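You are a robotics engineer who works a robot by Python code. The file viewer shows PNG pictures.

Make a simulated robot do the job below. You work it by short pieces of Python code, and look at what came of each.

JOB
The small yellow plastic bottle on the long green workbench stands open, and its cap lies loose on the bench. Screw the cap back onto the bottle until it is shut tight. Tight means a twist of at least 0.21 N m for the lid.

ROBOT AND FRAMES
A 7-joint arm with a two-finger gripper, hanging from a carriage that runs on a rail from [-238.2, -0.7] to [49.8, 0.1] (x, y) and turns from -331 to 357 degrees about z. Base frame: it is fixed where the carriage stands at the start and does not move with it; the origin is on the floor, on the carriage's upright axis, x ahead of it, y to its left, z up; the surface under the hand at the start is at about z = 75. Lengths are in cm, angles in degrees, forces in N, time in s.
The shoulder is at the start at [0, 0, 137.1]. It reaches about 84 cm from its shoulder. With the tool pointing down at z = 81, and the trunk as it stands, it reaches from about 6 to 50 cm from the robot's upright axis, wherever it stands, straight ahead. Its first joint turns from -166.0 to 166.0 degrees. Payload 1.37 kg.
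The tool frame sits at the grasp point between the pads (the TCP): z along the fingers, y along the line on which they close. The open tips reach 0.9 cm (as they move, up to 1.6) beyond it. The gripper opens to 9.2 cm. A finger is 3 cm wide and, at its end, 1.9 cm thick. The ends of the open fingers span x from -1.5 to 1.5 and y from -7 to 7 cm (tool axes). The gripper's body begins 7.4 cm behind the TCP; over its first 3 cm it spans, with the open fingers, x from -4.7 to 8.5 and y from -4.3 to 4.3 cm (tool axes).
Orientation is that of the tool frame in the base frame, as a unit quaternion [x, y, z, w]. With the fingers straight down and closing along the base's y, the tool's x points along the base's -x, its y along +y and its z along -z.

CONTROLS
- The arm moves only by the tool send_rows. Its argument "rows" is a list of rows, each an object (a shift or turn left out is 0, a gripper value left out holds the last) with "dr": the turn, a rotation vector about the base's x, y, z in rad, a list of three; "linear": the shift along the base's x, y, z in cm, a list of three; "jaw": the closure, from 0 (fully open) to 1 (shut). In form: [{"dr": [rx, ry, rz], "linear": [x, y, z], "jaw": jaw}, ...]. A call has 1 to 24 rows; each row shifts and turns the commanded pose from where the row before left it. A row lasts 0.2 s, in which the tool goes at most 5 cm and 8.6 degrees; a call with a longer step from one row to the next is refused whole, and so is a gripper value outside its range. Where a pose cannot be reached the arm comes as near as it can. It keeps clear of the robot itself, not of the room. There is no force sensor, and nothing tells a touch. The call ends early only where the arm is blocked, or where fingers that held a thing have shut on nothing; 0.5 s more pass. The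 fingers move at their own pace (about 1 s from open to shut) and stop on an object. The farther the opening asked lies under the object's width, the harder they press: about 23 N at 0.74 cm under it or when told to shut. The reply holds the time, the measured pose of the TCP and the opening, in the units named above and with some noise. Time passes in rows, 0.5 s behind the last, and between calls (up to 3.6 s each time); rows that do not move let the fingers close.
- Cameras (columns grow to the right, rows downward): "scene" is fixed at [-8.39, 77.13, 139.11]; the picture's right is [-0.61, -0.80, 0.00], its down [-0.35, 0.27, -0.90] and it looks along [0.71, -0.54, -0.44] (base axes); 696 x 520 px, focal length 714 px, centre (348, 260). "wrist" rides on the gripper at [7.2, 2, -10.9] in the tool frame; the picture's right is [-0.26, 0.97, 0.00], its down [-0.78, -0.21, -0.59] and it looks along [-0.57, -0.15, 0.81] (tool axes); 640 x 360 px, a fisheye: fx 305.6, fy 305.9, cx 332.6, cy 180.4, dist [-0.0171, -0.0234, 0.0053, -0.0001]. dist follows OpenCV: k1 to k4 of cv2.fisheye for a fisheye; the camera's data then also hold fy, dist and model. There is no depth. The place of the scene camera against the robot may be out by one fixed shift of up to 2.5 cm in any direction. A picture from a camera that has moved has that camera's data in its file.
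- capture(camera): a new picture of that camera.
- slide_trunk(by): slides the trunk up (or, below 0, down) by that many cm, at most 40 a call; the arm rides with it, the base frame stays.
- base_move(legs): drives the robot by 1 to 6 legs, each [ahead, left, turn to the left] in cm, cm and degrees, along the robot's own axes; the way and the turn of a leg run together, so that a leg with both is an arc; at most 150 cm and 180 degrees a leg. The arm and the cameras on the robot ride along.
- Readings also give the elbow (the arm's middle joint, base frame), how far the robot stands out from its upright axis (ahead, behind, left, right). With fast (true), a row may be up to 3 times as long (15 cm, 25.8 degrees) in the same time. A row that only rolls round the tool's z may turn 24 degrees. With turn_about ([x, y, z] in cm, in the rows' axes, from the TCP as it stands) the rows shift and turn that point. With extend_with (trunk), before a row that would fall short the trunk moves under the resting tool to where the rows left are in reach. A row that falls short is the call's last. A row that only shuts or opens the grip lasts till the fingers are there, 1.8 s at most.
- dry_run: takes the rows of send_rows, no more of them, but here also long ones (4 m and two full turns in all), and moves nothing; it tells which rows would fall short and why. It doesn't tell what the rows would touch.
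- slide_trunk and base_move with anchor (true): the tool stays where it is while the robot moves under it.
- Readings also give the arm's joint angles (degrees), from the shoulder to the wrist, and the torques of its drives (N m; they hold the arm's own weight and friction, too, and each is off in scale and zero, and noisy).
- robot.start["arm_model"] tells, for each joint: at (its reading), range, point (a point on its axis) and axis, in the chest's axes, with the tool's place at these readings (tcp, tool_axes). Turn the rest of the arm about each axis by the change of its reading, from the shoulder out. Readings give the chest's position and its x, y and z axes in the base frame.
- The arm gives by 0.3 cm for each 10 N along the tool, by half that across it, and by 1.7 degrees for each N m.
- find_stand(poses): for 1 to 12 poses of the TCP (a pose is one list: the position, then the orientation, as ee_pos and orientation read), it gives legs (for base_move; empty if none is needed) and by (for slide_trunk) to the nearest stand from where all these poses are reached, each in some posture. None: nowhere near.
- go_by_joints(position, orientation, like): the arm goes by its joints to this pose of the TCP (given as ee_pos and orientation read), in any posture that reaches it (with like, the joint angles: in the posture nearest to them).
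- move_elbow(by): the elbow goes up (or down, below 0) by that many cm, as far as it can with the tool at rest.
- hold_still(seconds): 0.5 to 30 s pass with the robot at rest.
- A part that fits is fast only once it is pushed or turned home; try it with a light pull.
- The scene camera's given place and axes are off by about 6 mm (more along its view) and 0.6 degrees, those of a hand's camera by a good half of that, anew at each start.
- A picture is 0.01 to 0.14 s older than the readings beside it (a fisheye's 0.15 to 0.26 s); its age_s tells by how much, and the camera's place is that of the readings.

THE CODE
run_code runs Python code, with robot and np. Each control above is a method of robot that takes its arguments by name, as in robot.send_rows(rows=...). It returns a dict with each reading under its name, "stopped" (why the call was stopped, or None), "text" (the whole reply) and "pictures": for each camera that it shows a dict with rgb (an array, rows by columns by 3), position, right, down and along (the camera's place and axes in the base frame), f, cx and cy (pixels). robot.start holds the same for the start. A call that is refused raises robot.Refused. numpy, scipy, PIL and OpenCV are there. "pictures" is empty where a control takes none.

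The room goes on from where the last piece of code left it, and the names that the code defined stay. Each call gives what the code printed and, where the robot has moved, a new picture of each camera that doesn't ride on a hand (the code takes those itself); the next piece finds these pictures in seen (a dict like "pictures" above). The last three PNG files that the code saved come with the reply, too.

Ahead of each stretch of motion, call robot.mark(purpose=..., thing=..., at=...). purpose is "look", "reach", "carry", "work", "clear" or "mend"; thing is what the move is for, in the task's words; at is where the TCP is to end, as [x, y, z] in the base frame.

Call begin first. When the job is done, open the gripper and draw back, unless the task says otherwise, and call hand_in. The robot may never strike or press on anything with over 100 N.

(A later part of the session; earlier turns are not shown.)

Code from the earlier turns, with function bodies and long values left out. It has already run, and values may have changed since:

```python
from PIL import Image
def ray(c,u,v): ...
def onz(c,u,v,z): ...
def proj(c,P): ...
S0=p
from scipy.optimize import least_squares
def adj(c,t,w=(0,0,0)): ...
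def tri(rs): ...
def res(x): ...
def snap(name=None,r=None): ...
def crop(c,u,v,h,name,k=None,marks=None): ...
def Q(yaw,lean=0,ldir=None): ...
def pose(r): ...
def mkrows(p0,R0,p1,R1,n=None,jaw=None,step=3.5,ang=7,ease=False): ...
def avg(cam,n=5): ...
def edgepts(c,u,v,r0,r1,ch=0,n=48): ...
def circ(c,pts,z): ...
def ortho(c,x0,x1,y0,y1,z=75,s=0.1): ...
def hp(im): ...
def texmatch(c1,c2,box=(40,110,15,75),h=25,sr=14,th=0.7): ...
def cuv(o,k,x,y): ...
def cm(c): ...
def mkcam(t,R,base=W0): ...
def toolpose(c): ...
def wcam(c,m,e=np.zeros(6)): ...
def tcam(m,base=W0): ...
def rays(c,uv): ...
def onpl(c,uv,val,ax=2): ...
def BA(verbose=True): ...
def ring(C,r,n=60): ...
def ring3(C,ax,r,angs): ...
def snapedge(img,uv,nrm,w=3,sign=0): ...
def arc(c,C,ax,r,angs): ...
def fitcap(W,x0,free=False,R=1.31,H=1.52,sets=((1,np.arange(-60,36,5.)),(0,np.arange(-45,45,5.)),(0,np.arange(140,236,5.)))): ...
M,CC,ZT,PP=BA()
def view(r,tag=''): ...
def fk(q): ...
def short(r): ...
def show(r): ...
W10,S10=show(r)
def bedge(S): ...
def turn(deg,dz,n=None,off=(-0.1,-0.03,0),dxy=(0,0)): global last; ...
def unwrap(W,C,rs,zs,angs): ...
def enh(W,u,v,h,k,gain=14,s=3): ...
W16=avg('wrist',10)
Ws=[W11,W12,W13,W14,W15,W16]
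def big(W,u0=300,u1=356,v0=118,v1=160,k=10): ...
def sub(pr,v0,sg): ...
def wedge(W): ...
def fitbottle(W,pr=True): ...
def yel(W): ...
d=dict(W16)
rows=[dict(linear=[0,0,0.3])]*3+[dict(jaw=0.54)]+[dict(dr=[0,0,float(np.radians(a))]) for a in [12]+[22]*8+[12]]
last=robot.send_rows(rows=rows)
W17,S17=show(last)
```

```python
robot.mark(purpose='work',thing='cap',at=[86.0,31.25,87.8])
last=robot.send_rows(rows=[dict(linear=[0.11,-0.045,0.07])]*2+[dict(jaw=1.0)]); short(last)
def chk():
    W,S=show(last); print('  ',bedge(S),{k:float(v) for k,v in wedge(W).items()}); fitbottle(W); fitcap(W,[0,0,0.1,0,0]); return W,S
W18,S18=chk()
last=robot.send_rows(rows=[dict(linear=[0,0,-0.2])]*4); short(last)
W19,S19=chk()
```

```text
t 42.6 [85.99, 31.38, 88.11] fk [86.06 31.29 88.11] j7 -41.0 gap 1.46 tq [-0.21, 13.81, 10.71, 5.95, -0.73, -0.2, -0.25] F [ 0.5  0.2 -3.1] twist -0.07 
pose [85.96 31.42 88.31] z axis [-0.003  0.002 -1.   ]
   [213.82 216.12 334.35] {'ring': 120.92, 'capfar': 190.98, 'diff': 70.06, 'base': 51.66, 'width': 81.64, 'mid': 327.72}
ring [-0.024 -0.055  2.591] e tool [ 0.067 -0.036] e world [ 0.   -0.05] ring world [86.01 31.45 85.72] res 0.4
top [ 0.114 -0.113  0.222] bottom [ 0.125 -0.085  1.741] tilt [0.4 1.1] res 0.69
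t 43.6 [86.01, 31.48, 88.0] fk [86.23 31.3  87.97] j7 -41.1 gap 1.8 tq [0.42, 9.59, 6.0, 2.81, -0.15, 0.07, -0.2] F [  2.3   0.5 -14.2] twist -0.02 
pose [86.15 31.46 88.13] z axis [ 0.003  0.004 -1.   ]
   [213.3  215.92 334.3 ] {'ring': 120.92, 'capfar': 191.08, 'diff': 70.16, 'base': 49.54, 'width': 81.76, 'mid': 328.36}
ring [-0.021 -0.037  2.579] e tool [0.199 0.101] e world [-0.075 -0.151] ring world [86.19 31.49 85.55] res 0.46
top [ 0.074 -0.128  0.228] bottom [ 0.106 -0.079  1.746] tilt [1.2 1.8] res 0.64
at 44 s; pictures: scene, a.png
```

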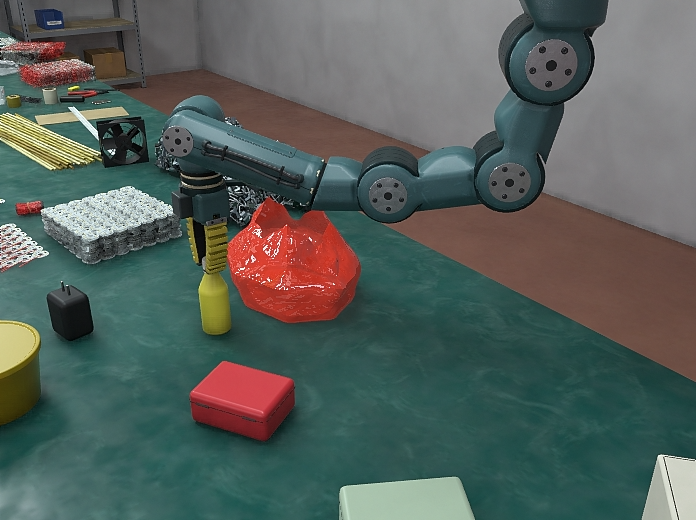

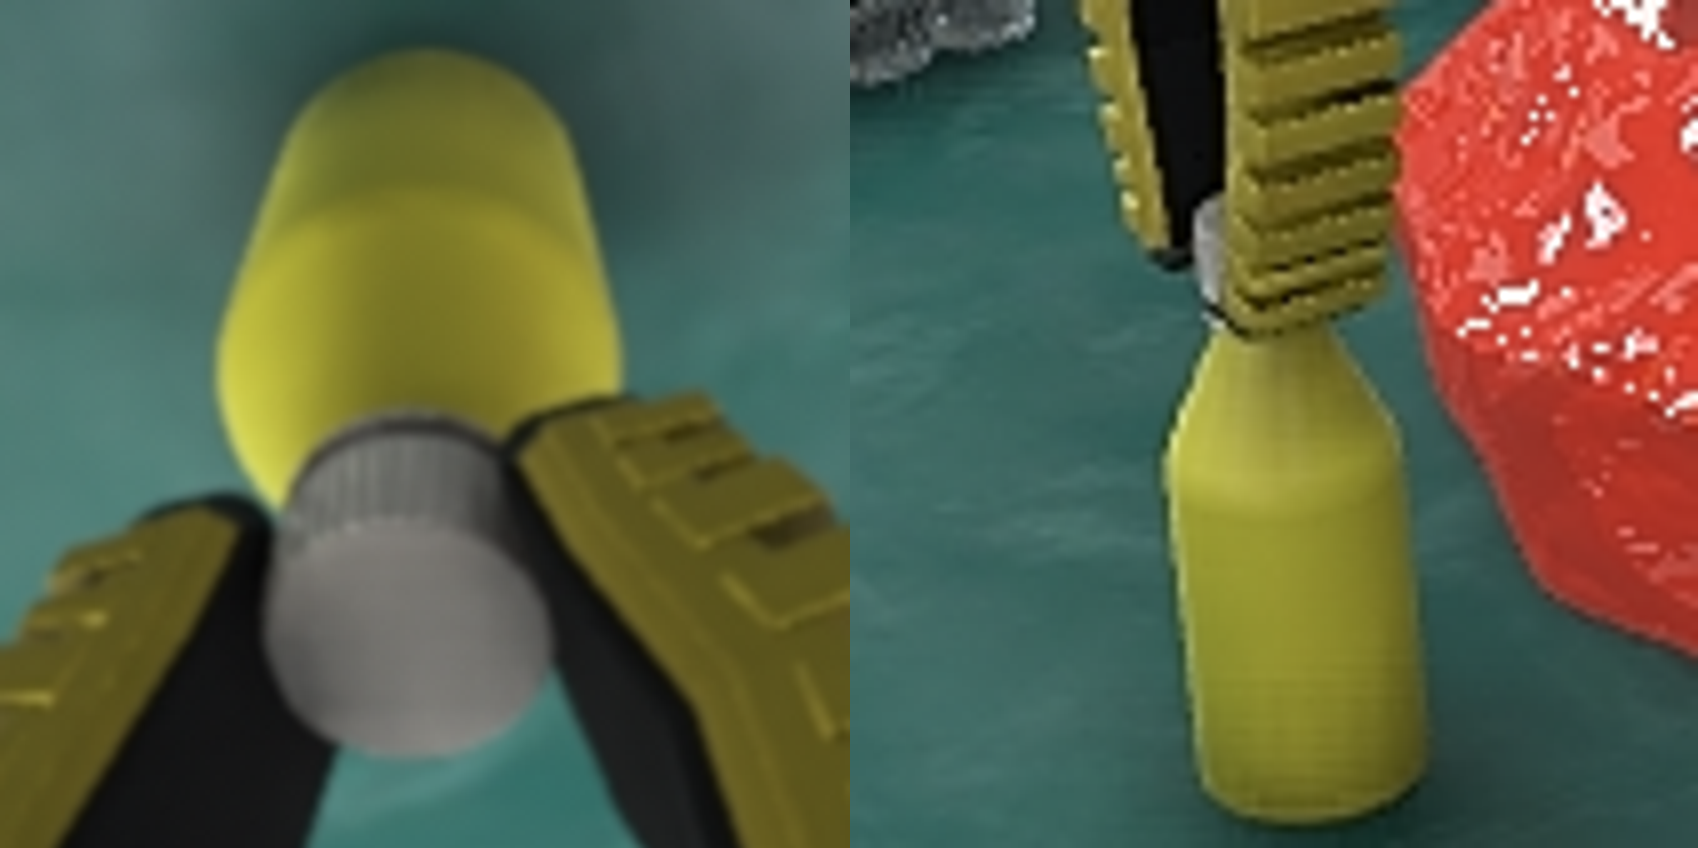

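```python
last=robot.send_rows(rows=[dict(linear=[-0.18/3,-0.21/3,-0.2])]*3); short(last)
W20,S20=chk(); print(last['chest axes'])
```

```text
t 44.7 [86.08, 31.28, 87.85] fk [86.19 31.34 87.84] j7 -41.3 gap 2.13 tq [-0.65, 6.64, 4.39, 1.67, 0.15, -0.18, -0.13] F [ -0.    1.  -17.7] twist 0.05 
pose [86.13 31.27 87.78] z axis [ 0.009  0.005 -1.   ]
   [213.28 215.78 334.45] {'ring': 126.06, 'capfar': 197.6, 'diff': 71.54, 'base': 51.66, 'width': 82.32, 'mid': 329.24}
ring [-0.17  -0.01   2.286] e tool [0.235 0.092] e world [ 0.005 -0.172] ring world [86.17 31.45 85.49] res 0.54
top [ 0.276  0.027 -0.6  ] bottom [0.398 0.164 0.91 ] tilt [4.6 5.2] res 0.65
[[1.0, 0.0032, 0.0006], [-0.0032, 1.0, 0.0005], [-0.0006, -0.0005, 1.0]]
at 45 s; pictures: scene, a.png
```

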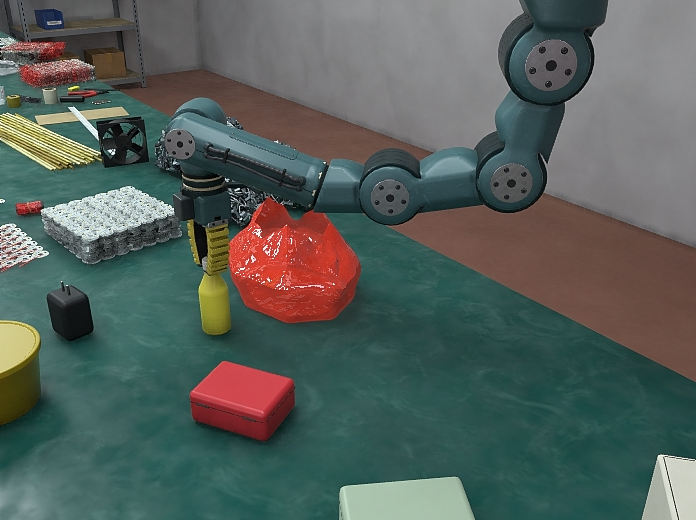

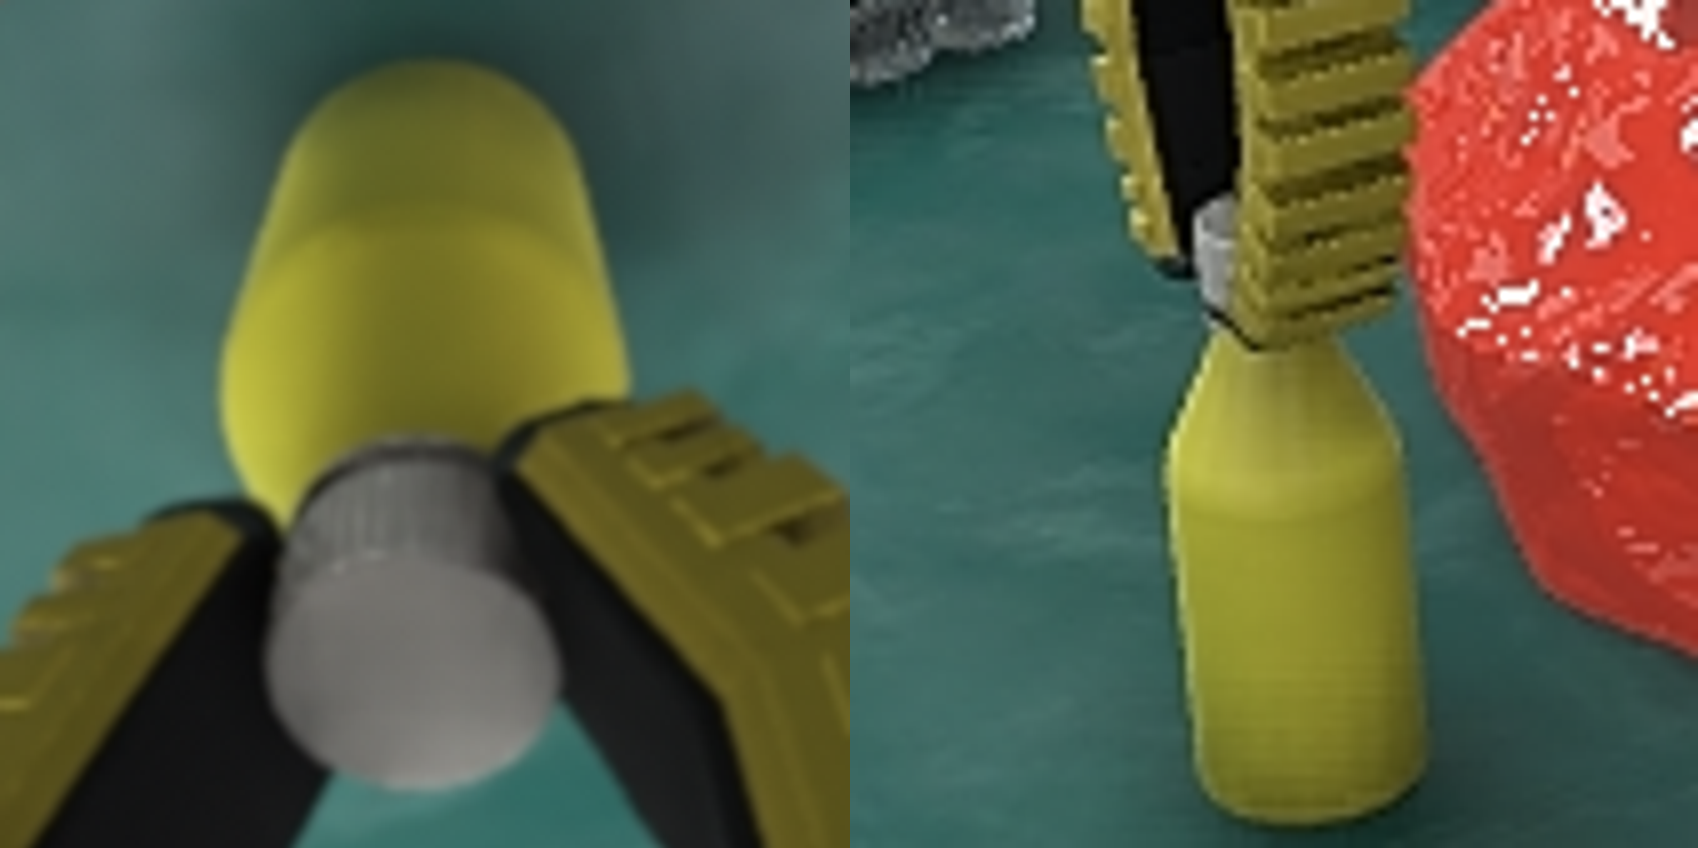

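```python
def roll(*a): return [dict(dr=[0,0,float(-np.radians(x))]) for x in a]
last=robot.send_rows(rows=[dict(linear=[0,-0.08,-0.05])]+roll(8,12)); short(last)
last=robot.hold_still(seconds=0.5); short(last)
W21,S21=chk()
```

```text
t 45.9 [86.12, 31.23, 87.85] fk [86.19 31.25 87.75] j7 -21.7 gap 2.08 tq [-0.25, 6.81, 4.36, 1.88, -0.02, -0.39, -0.06] F [ -0.3   0.  -17. ] twist 0.12 
t 46.4 [86.11, 31.23, 87.85] fk [86.26 31.23 87.82] j7 -21.4 gap 2.08 tq [-0.14, 6.91, 4.36, 1.95, 0.1, -0.39, -0.16] F [ -0.   -0.1 -17. ] twist 0.02 
pose [86.09 31.35 87.74] z axis [ 0.011  0.009 -1.   ]
   [212.92 215.05 334.45] {'ring': 126.52, 'capfar': 197.84, 'diff': 71.32, 'base': 52.66, 'width': 82.26, 'mid': 329.19}
ring [-0.189 -0.015  2.269] e tool [0.177 0.103] e world [-0.034 -0.029] ring world [86.2  31.54 85.48] res 0.54
top [-0.117 -0.036 -0.032] bottom [-0.103 -0.037  1.488] tilt [ 0.5 -0. ] res 0.58
at 46 s; pictures: scene, a.png
```

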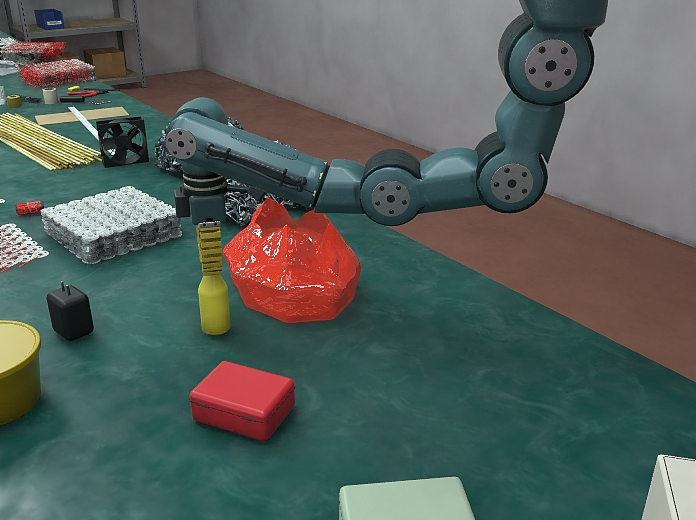

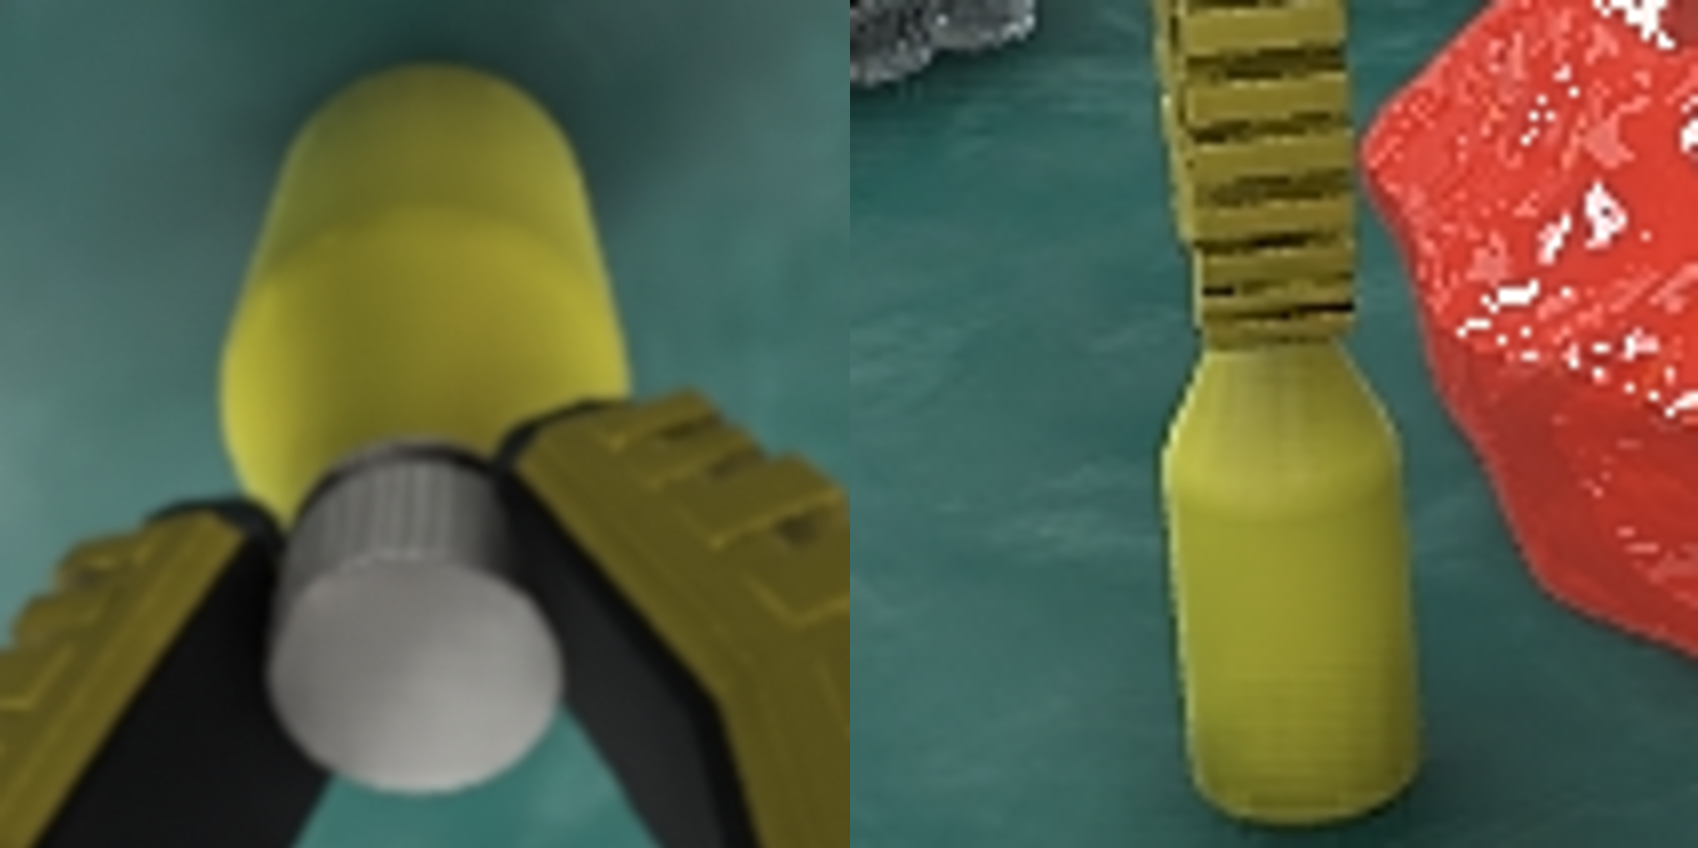

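```python
last=robot.send_rows(rows=[dict(linear=[-0.015,-0.015,-0.17])]*3); short(last)
W22,S22=chk()
```

```text
t 47.2 [86.17, 31.3, 87.42] fk [86.27 31.36 87.59] j7 -21.4 gap 2.52 tq [0.15, 3.97, 2.15, 0.64, 0.45, -0.21, -0.16] F [  0.9   0.2 -22.7] twist 0.02 
pose [86.21 31.35 87.67] z axis [ 0.013  0.014 -1.   ]
   [212.52 214.98 334.45] {'ring': 127.72, 'capfar': 199.68, 'diff': 71.96, 'base': 51.84, 'width': 82.68, 'mid': 329.32}
ring [-0.19  -0.019  2.153] e tool [0.254 0.146] e world [-0.079 -0.028] ring world [86.32 31.55 85.52] res 0.51
top [ 0.413  0.07  -0.684] bottom [0.252 0.122 0.827] tilt [-6.1  2. ] res 0.67
at 47 s; pictures: scene, a.png
```

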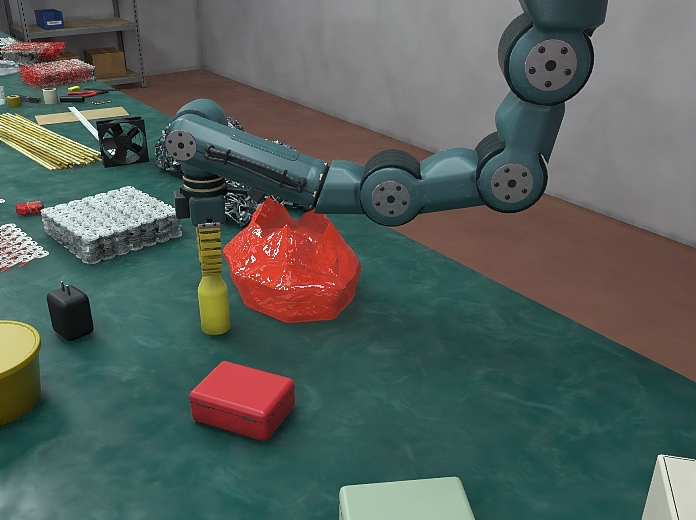

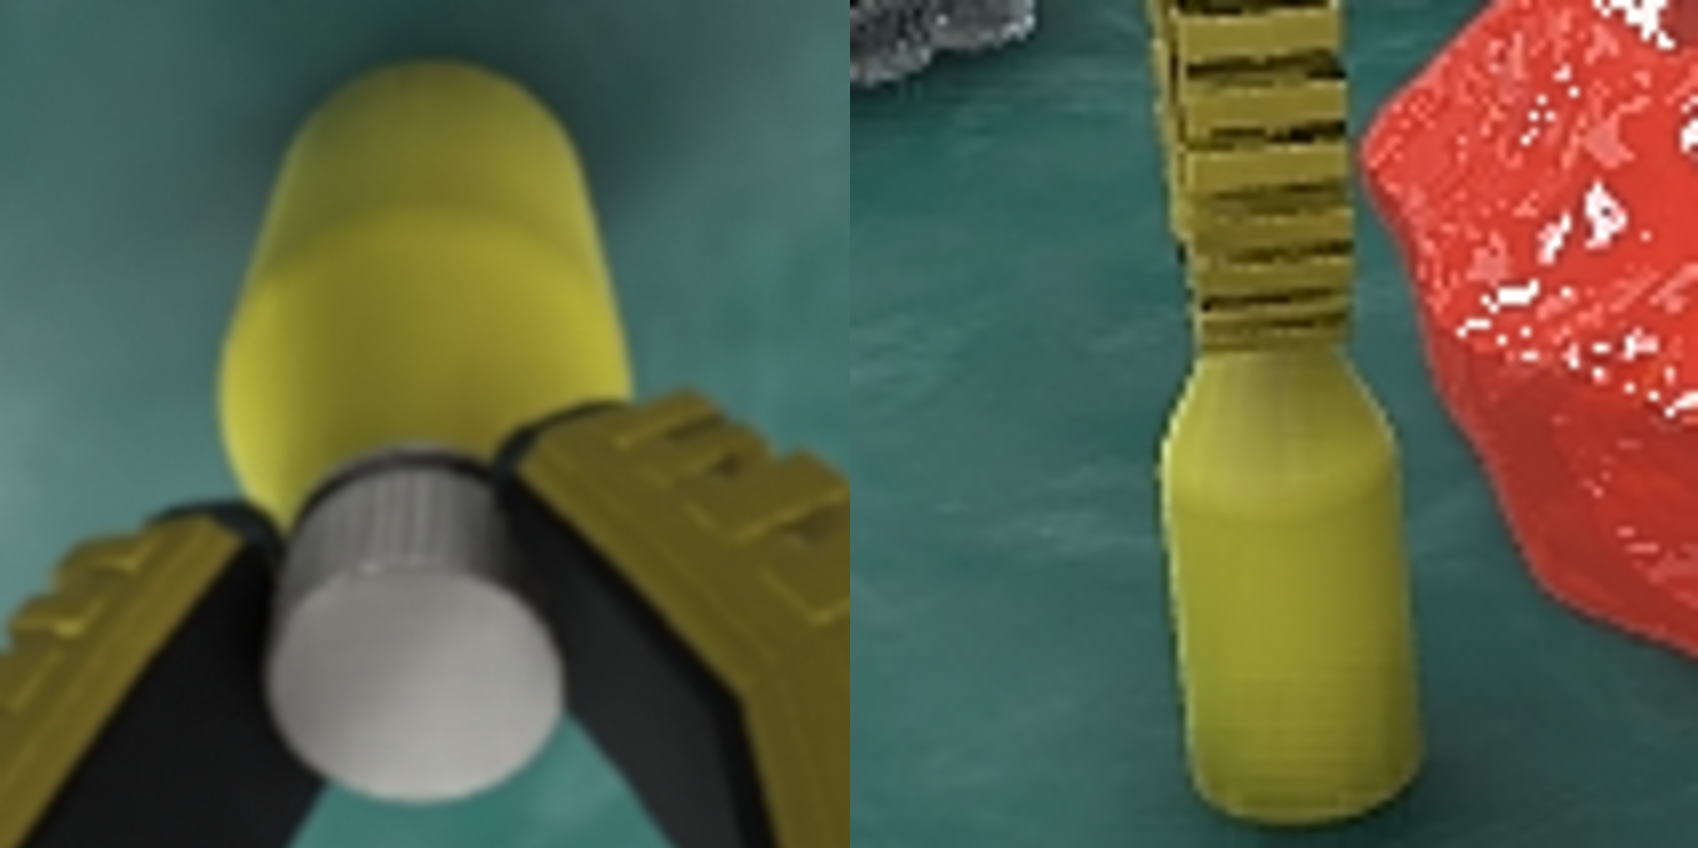

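```python
last=robot.send_rows(rows=[dict(linear=[-0.04,-0.04,-0.1],dr=[-0.008,0.008,0])]+roll(8,12)); short(last)
last=robot.hold_still(seconds=0.5); short(last)
W23,S23=chk()
```

```text
t 48.2 [86.14, 31.32, 87.41] fk [86.25 31.3  87.41] j7 -2.3 gap 2.74 tq [0.5, 3.7, 1.85, 0.29, 0.44, -0.39, 0.11] F [  0.2  -0.5 -23.1] twist 0.29 
t 48.7 [86.14, 31.3, 87.42] fk [86.26 31.28 87.46] j7 -1.6 gap 2.74 tq [0.03, 4.19, 2.42, 0.63, 0.22, -0.38, -0.07] F [  0.1  -0.3 -21.7] twist 0.11 
pose [86.06 31.36 87.37] z axis [ 0.005  0.01  -1.   ]
   [212.48 214.75 334.4 ] {'ring': 130.4, 'capfar': 202.96, 'diff': 72.56, 'base': 54.02, 'width': 81.94, 'mid': 328.55}
ring [-0.275 -0.074  2.073] e tool [0.238 0.03 ] e world [-0.12  -0.048] ring world [86.31 31.54 85.3 ] res 0.4
top [ 0.115 -0.009 -0.154] bottom [-0.159  0.048  1.34 ] tilt [-10.5   2.2] res 0.94
at 49 s; pictures: scene, a.png
```

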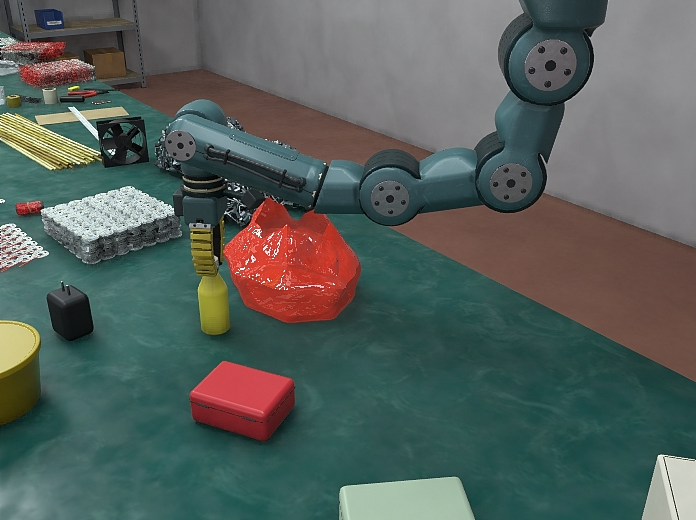

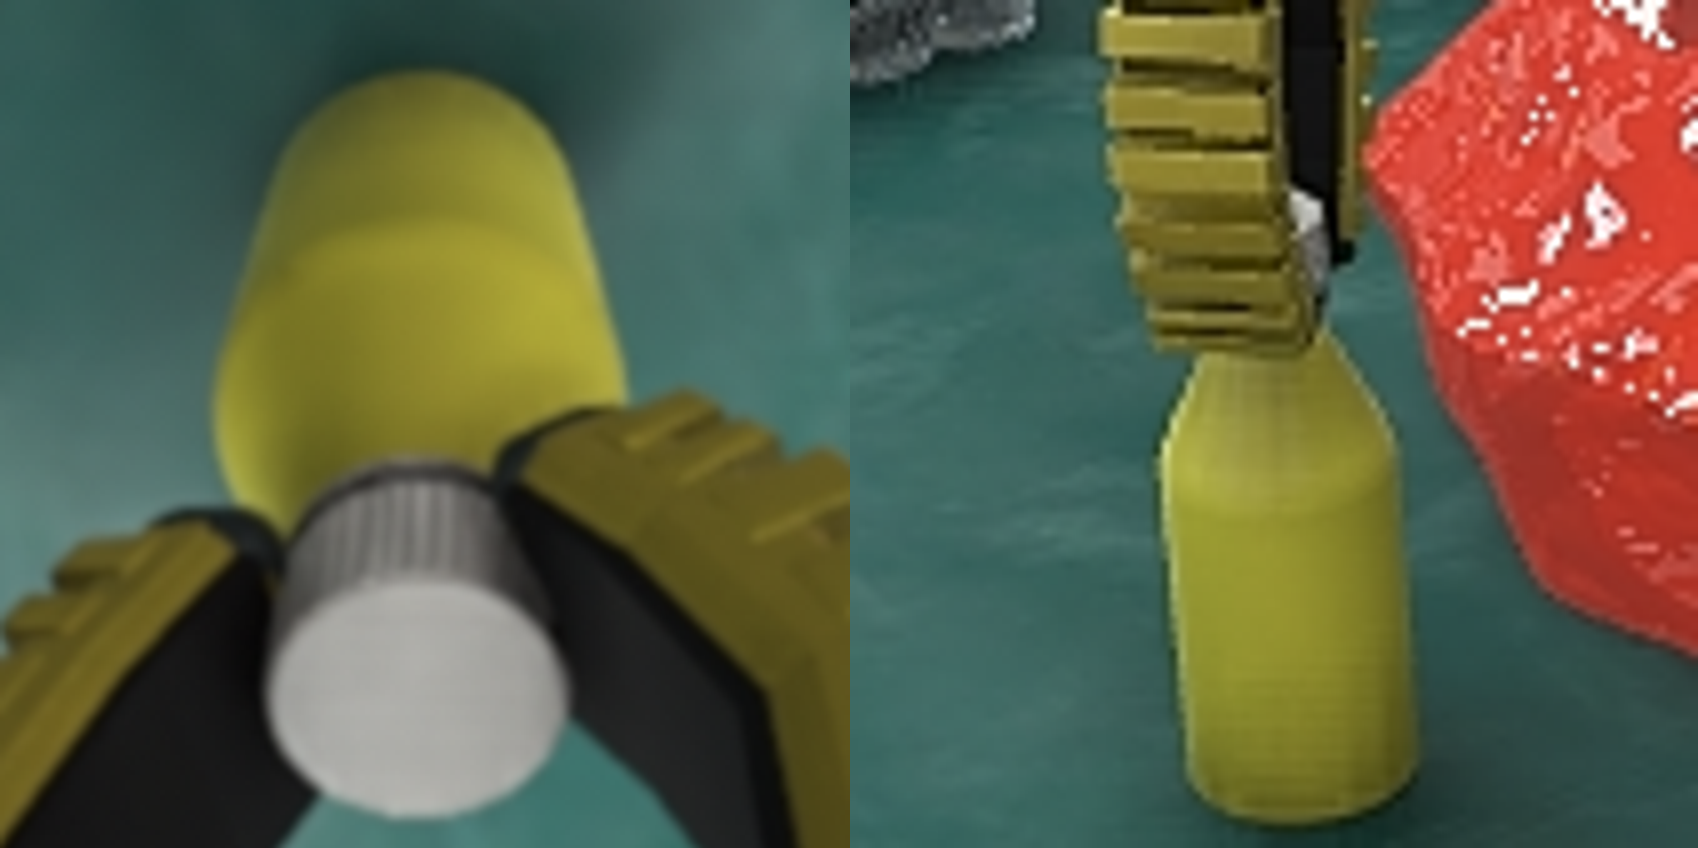

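```python
turn(24,-0.06,n=3,off=(-0.2,-0.03,0))
last=robot.hold_still(seconds=0.5); short(last)
W24,S24=chk()
```

```text
t 49.6 [86.13, 31.32, 87.38] fk [86.2 31.3 87.4] j7 22.0 gap 2.75 tq [0.33, 3.58, 2.13, -0.05, 0.43, -0.26, 0.03] F [  0.7   0.  -23.5] twist 0.21 
t 50.1 [86.13, 31.3, 87.37] fk [86.28 31.26 87.4 ] j7 22.5 gap 2.75 tq [-0.2, 4.05, 1.58, -0.1, 0.5, -0.31, -0.14] F [  0.2   0.4 -23.6] twist 0.04 
pose [86.08 31.32 87.43] z axis [ 0.005  0.015 -1.   ]
   [212.72 215.18 334.4 ] {'ring': 130.38, 'capfar': 203.06, 'diff': 72.68, 'base': 53.8, 'width': 82.22, 'mid': 327.47}
ring [-0.267 -0.084  2.048] e tool [ 0.332 -0.109] e world [-0.202 -0.069] ring world [86.37 31.39 85.39] res 0.24
top [ 0.278  0.082 -0.483] bottom [0.11  0.199 1.023] tilt [-6.4  4.5] res 0.96
at 50 s; pictures: scene, a.png
```

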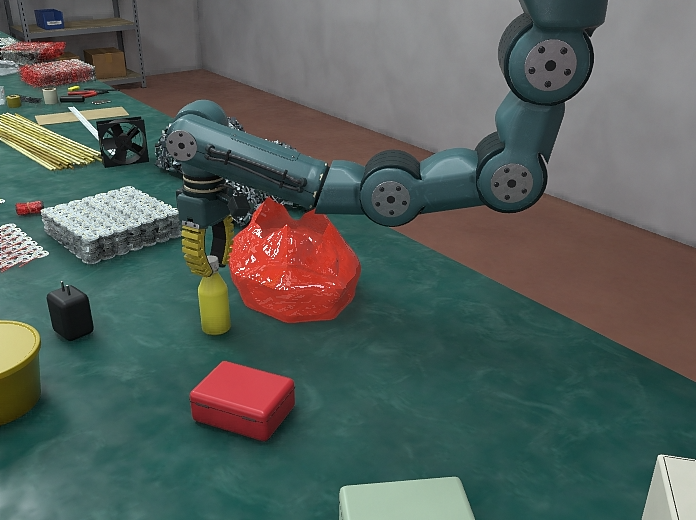

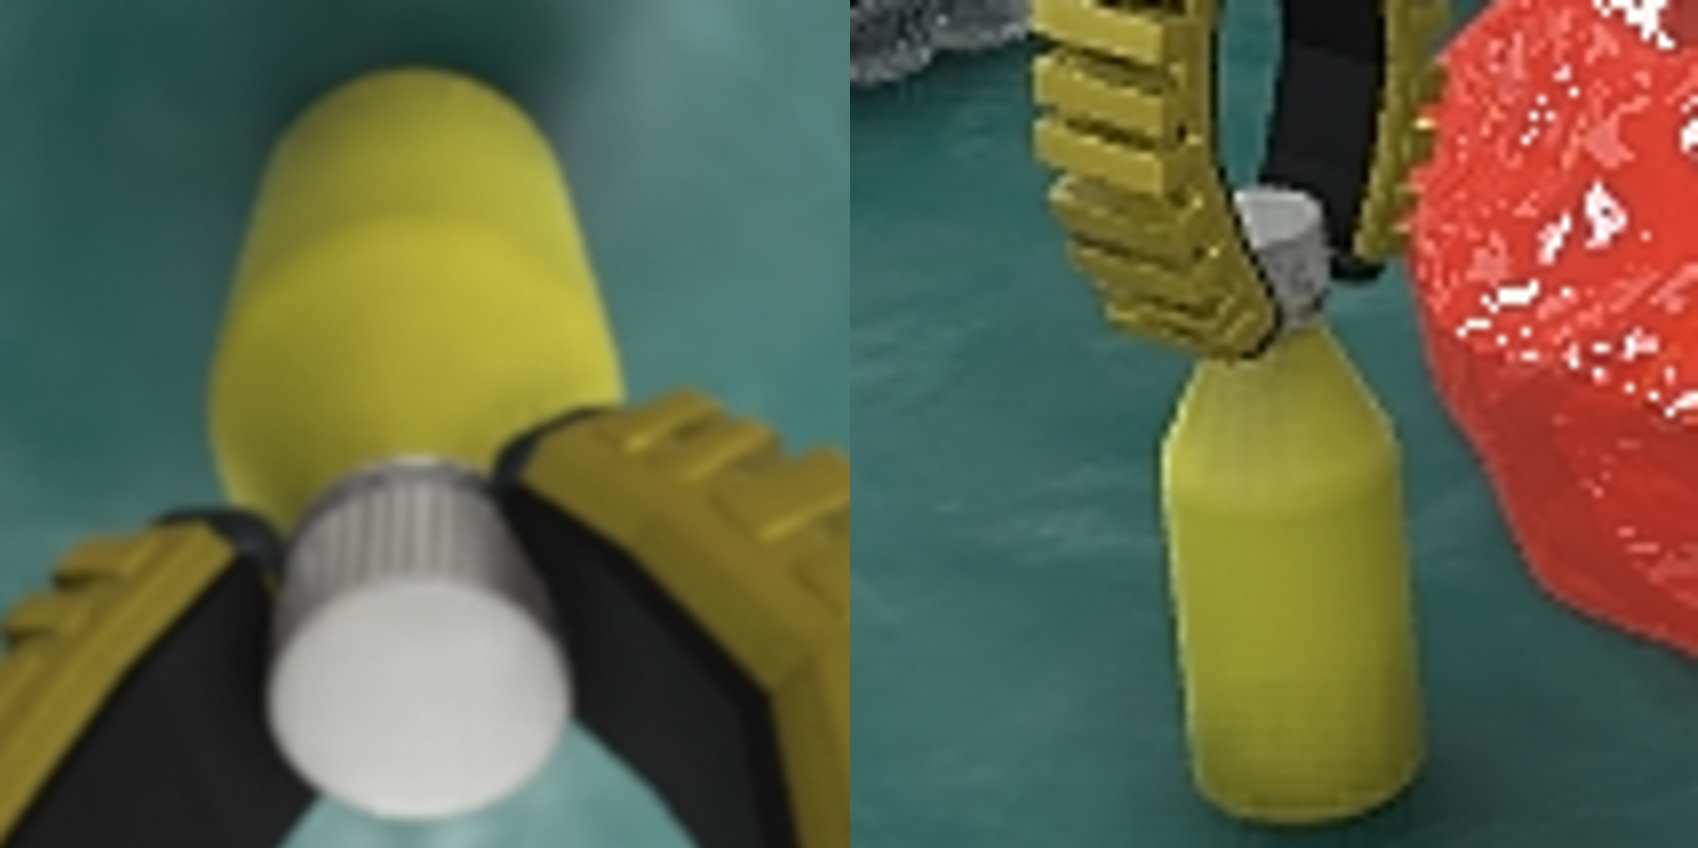

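```python
tc=tcam(M)
print(onpl(tc,[cuv((245,40),5,*q) for q in [(492,475),(510,438),(560,412),(280,550),(255,520),(210,508),(522,476),(240,552)]],1.45,0).round(2))
x24,m24=fitcap(W24,[-0.2,-0.05,-0.25,0,0])
crop(W24,328,160,55,'a.png',marks=m24); crop(S24,210,266,22,'b.png')
```

```text
[[ 1.45  1.06  0.32]
 [ 1.45  1.24  0.92]
 [ 1.45  1.7   1.19]
 [ 1.45 -0.76 -0.08]
 [ 1.45 -1.05  0.58]
 [ 1.45 -1.54  1.04]
 [ 1.45  1.31  0.17]
 [ 1.45 -1.13  0.07]]
top [-0.25  -0.036 -0.283] bottom [-0.176 -0.049  1.236] tilt [ 2.8 -0.5] res 0.34
a.png origin 273 105 k 8
b.png origin 188 244 k 20
at 50 s; pictures: a.png, b.png
```

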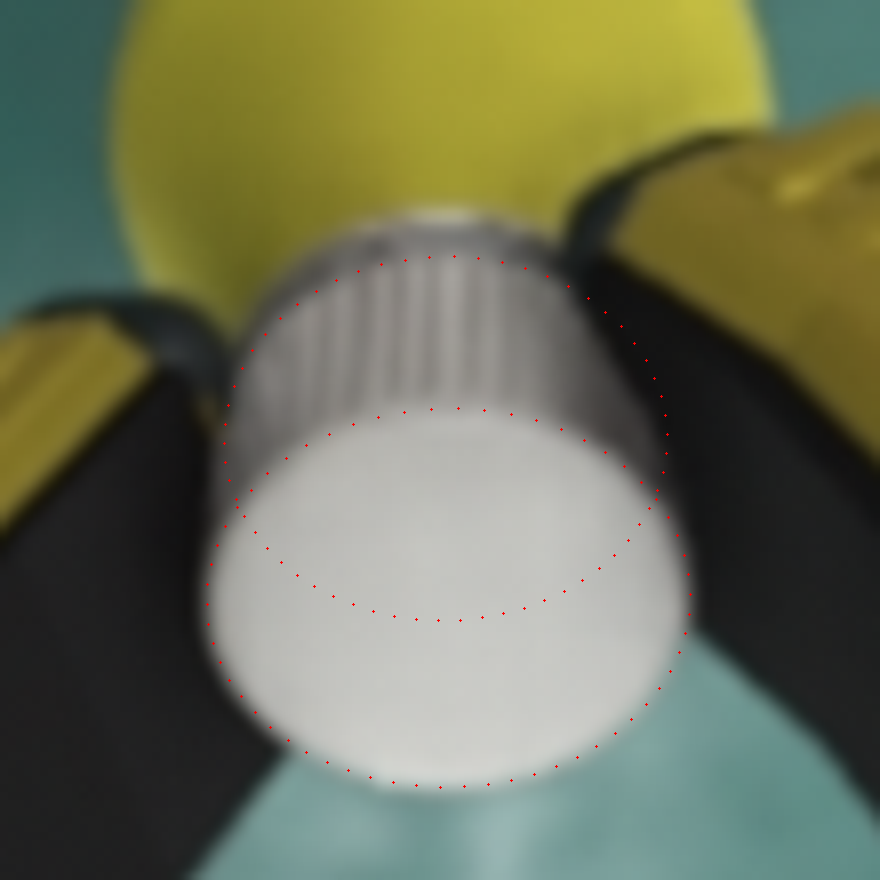

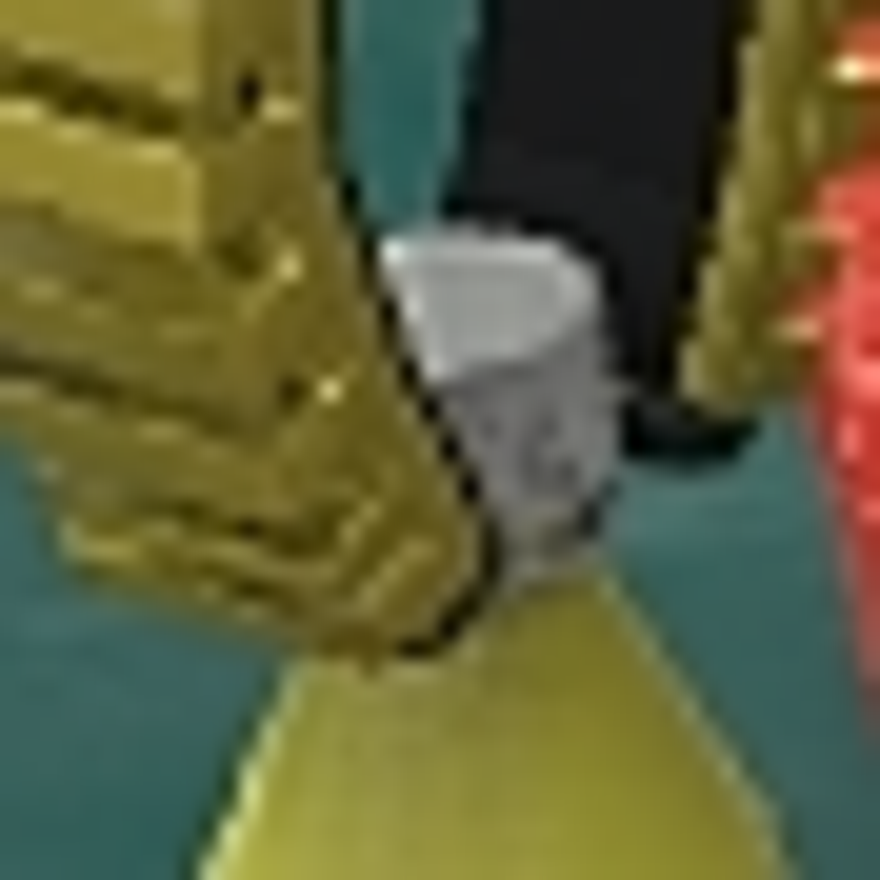

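```python
robot.mark(purpose='clear',thing='cap',at=[86.1,31.3,88.0])
last=robot.send_rows(rows=[dict(linear=[0.056,0.064,0.42])]*5+[dict(jaw=0.0)]); short(last)
W25,S25=chk()
ok=abs(bedge(S25)[1]-bedge(S25)[0]-2.3)<0.8 and last['finger_gap']>8
if ok:
    robot.mark(purpose='clear',thing='yellow bottle',at=[86.1,31.3,103.0])
    last=robot.slide_trunk(by=15); print(last['text'])
    W26=avg('wrist'); S26=avg('scene')
    Image.fromarray(np.hstack([crop(S,212,295,48,None,k=9) for S in (S0,S26)])).save('b.png')
    Image.fromarray(W26['rgb']).resize((1280,720),Image.LANCZOS).save('c.png')
```

```text
t 51.9 [86.01, 31.25, 88.1] fk [86.05 31.16 88.08] j7 22.5 gap 9.12 tq [-0.09, 15.11, 11.87, 6.76, -0.87, -0.36, -0.2] F [ 0.  -0.3 -0.1] twist -0.02 
pose [85.93 31.36 88.07] z axis [-0.009 -0.002 -1.   ]
   [214.55 216.85 334.25] {'ring': 123.4, 'capfar': 192.42, 'diff': 69.02, 'base': 54.18, 'width': 80.44, 'mid': 326.24}
ring [-0.15  -0.216  2.683] e tool [ 0.035 -0.014] e world [-0.13  -0.048] ring world [86.13 31.23 85.38] res 0.27
top [-0.115 -0.211  0.396] bottom [-0.068 -0.223  1.915] tilt [ 1.8 -0.5] res 0.33
time_s: 54.2
ee_pos: [86.06, 31.33, 103.01]
orientation: [-0.218, 0.976, 0.001, -0.006]
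finger_gap: 9.18
joint angles: [-47.4, 11.6, 57.3, 39.4, 0.5, -108.7, 22.5]
joint torques: [-0.09, 14.33, 11.77, 6.82, -0.95, -0.4, -0.18]
elbow: [62.11, 13.9, 119.56]
trunk travel left (down, up): [-41.0, 25.0]
robot x, y, heading: [49.48, 0.2, 0.4]
stands out: [41.6, 9.4, 40.0, 9.4]
chest position: [49.54, 0.16, 137.08]
chest axes: [[1.0, 0.0032, 0.0], [-0.0032, 1.0, 0.0], [0.0, 0.0, 1.0]]
at 54 s; pictures: scene, a.png, b.png, c.png
```

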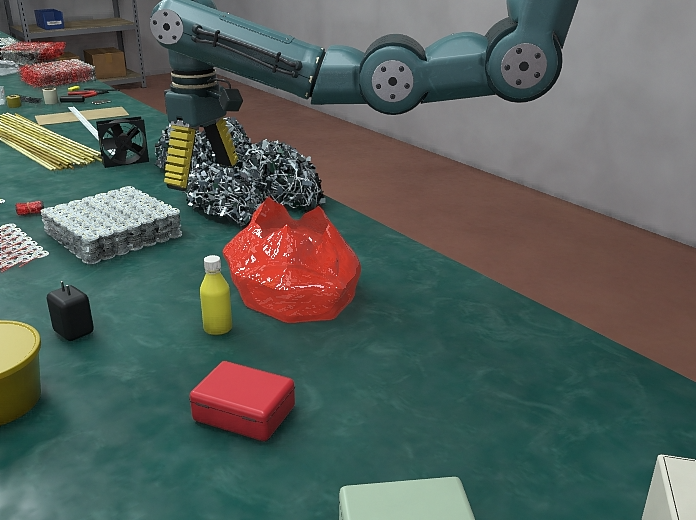

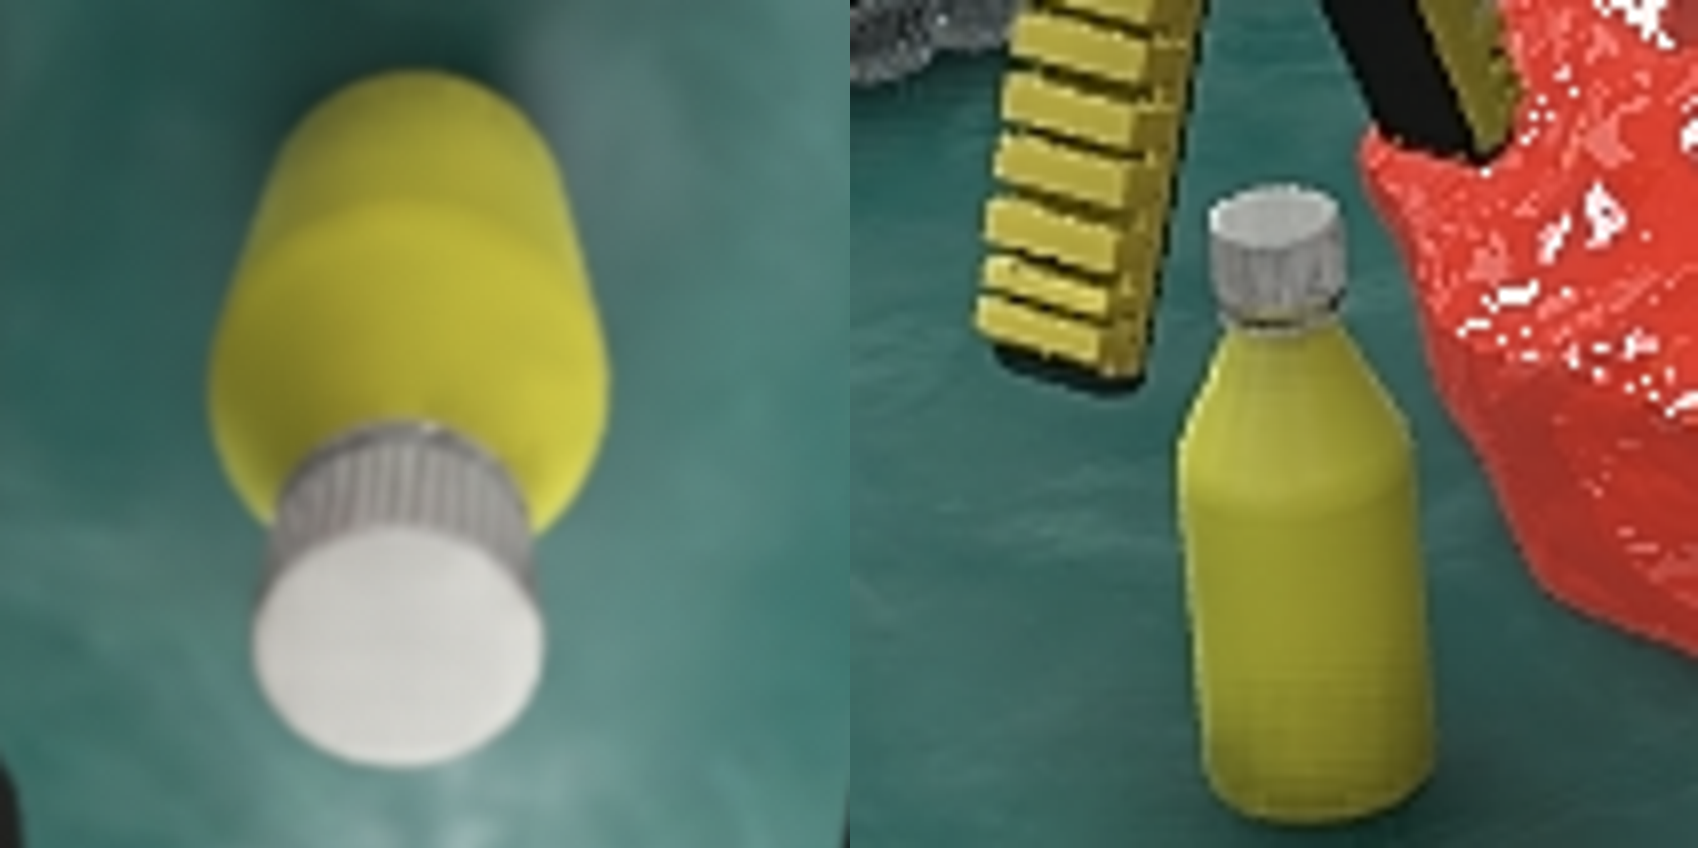

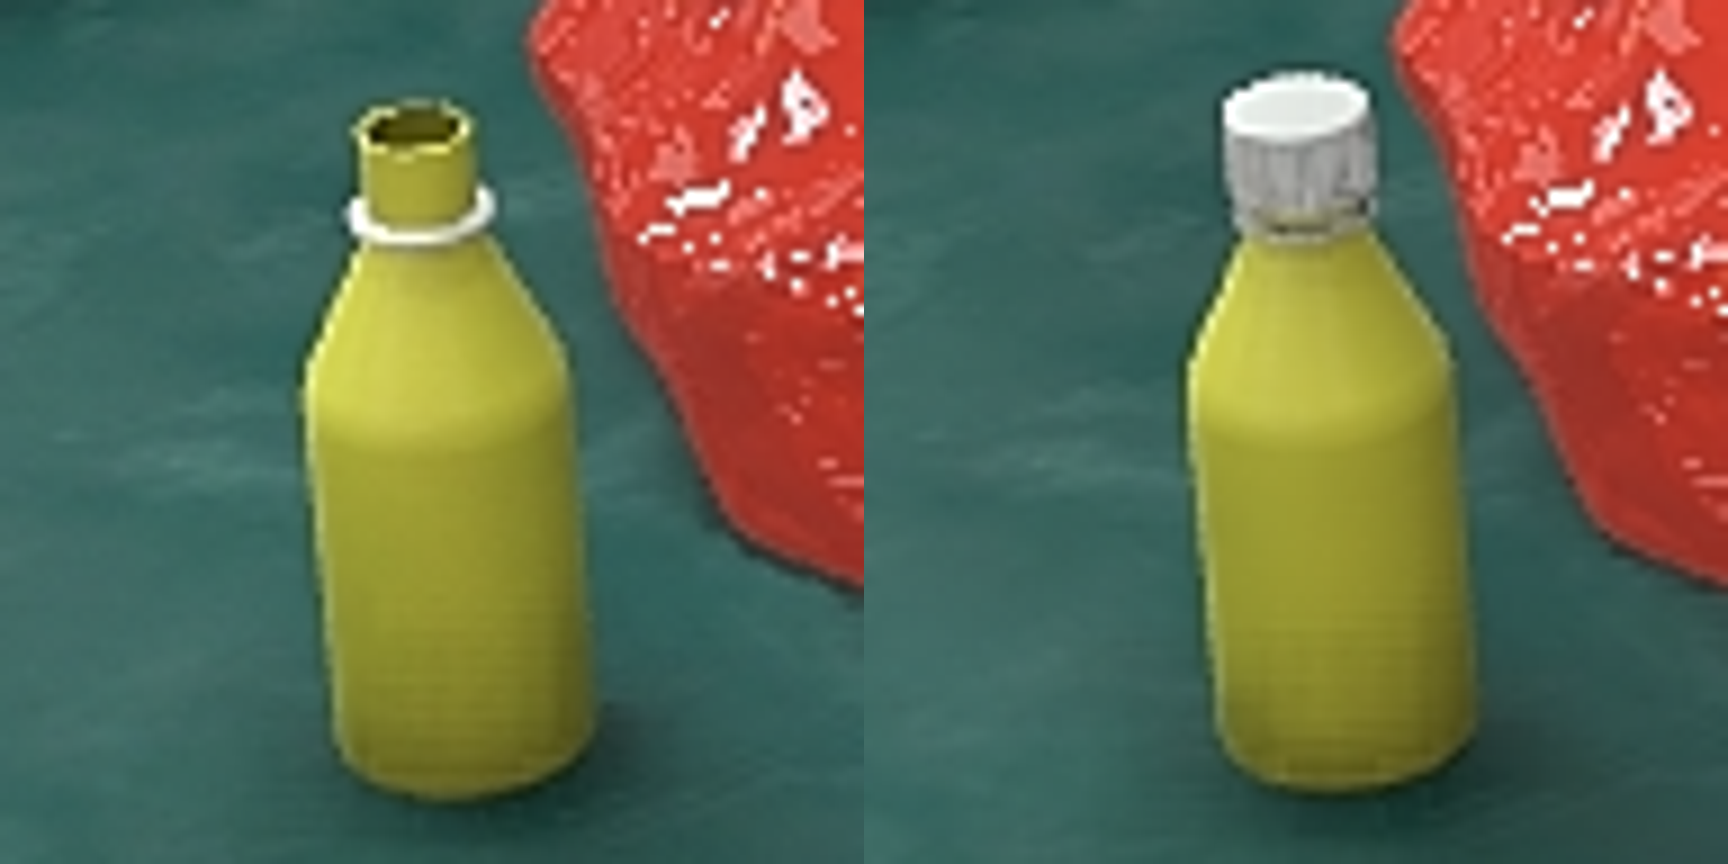

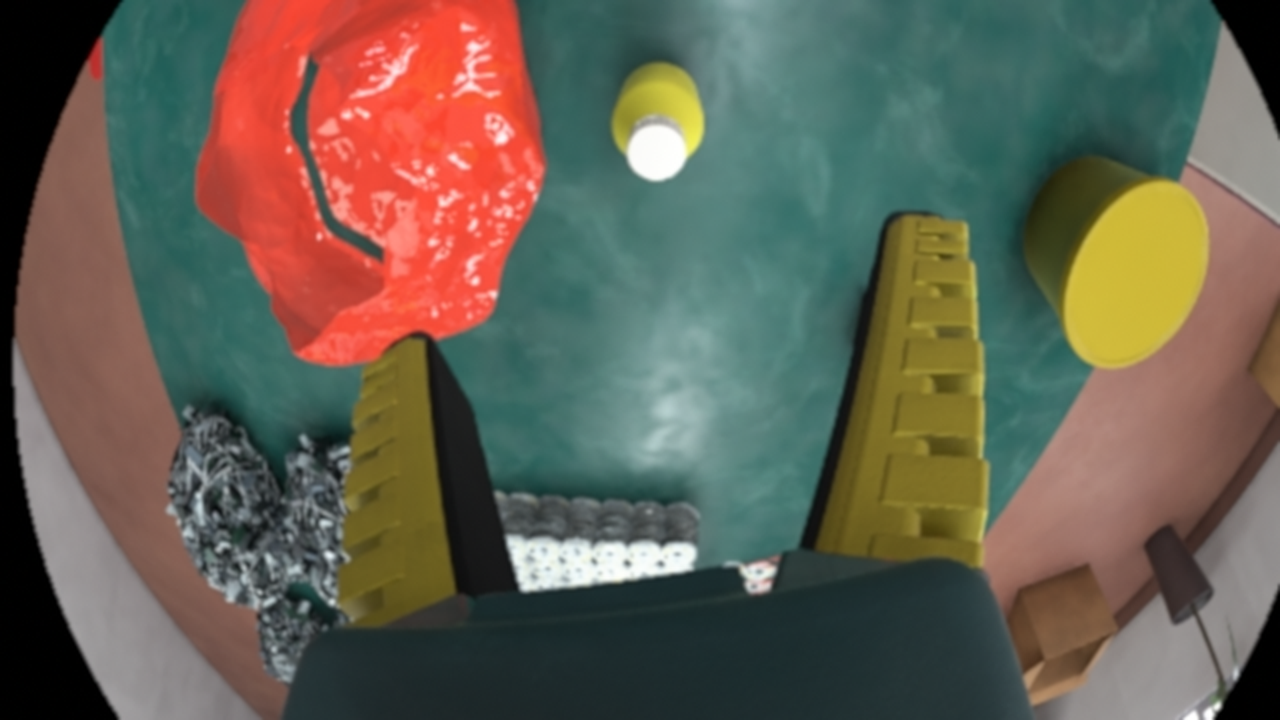

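Request:
hand_in()

```text
Handed in.
```

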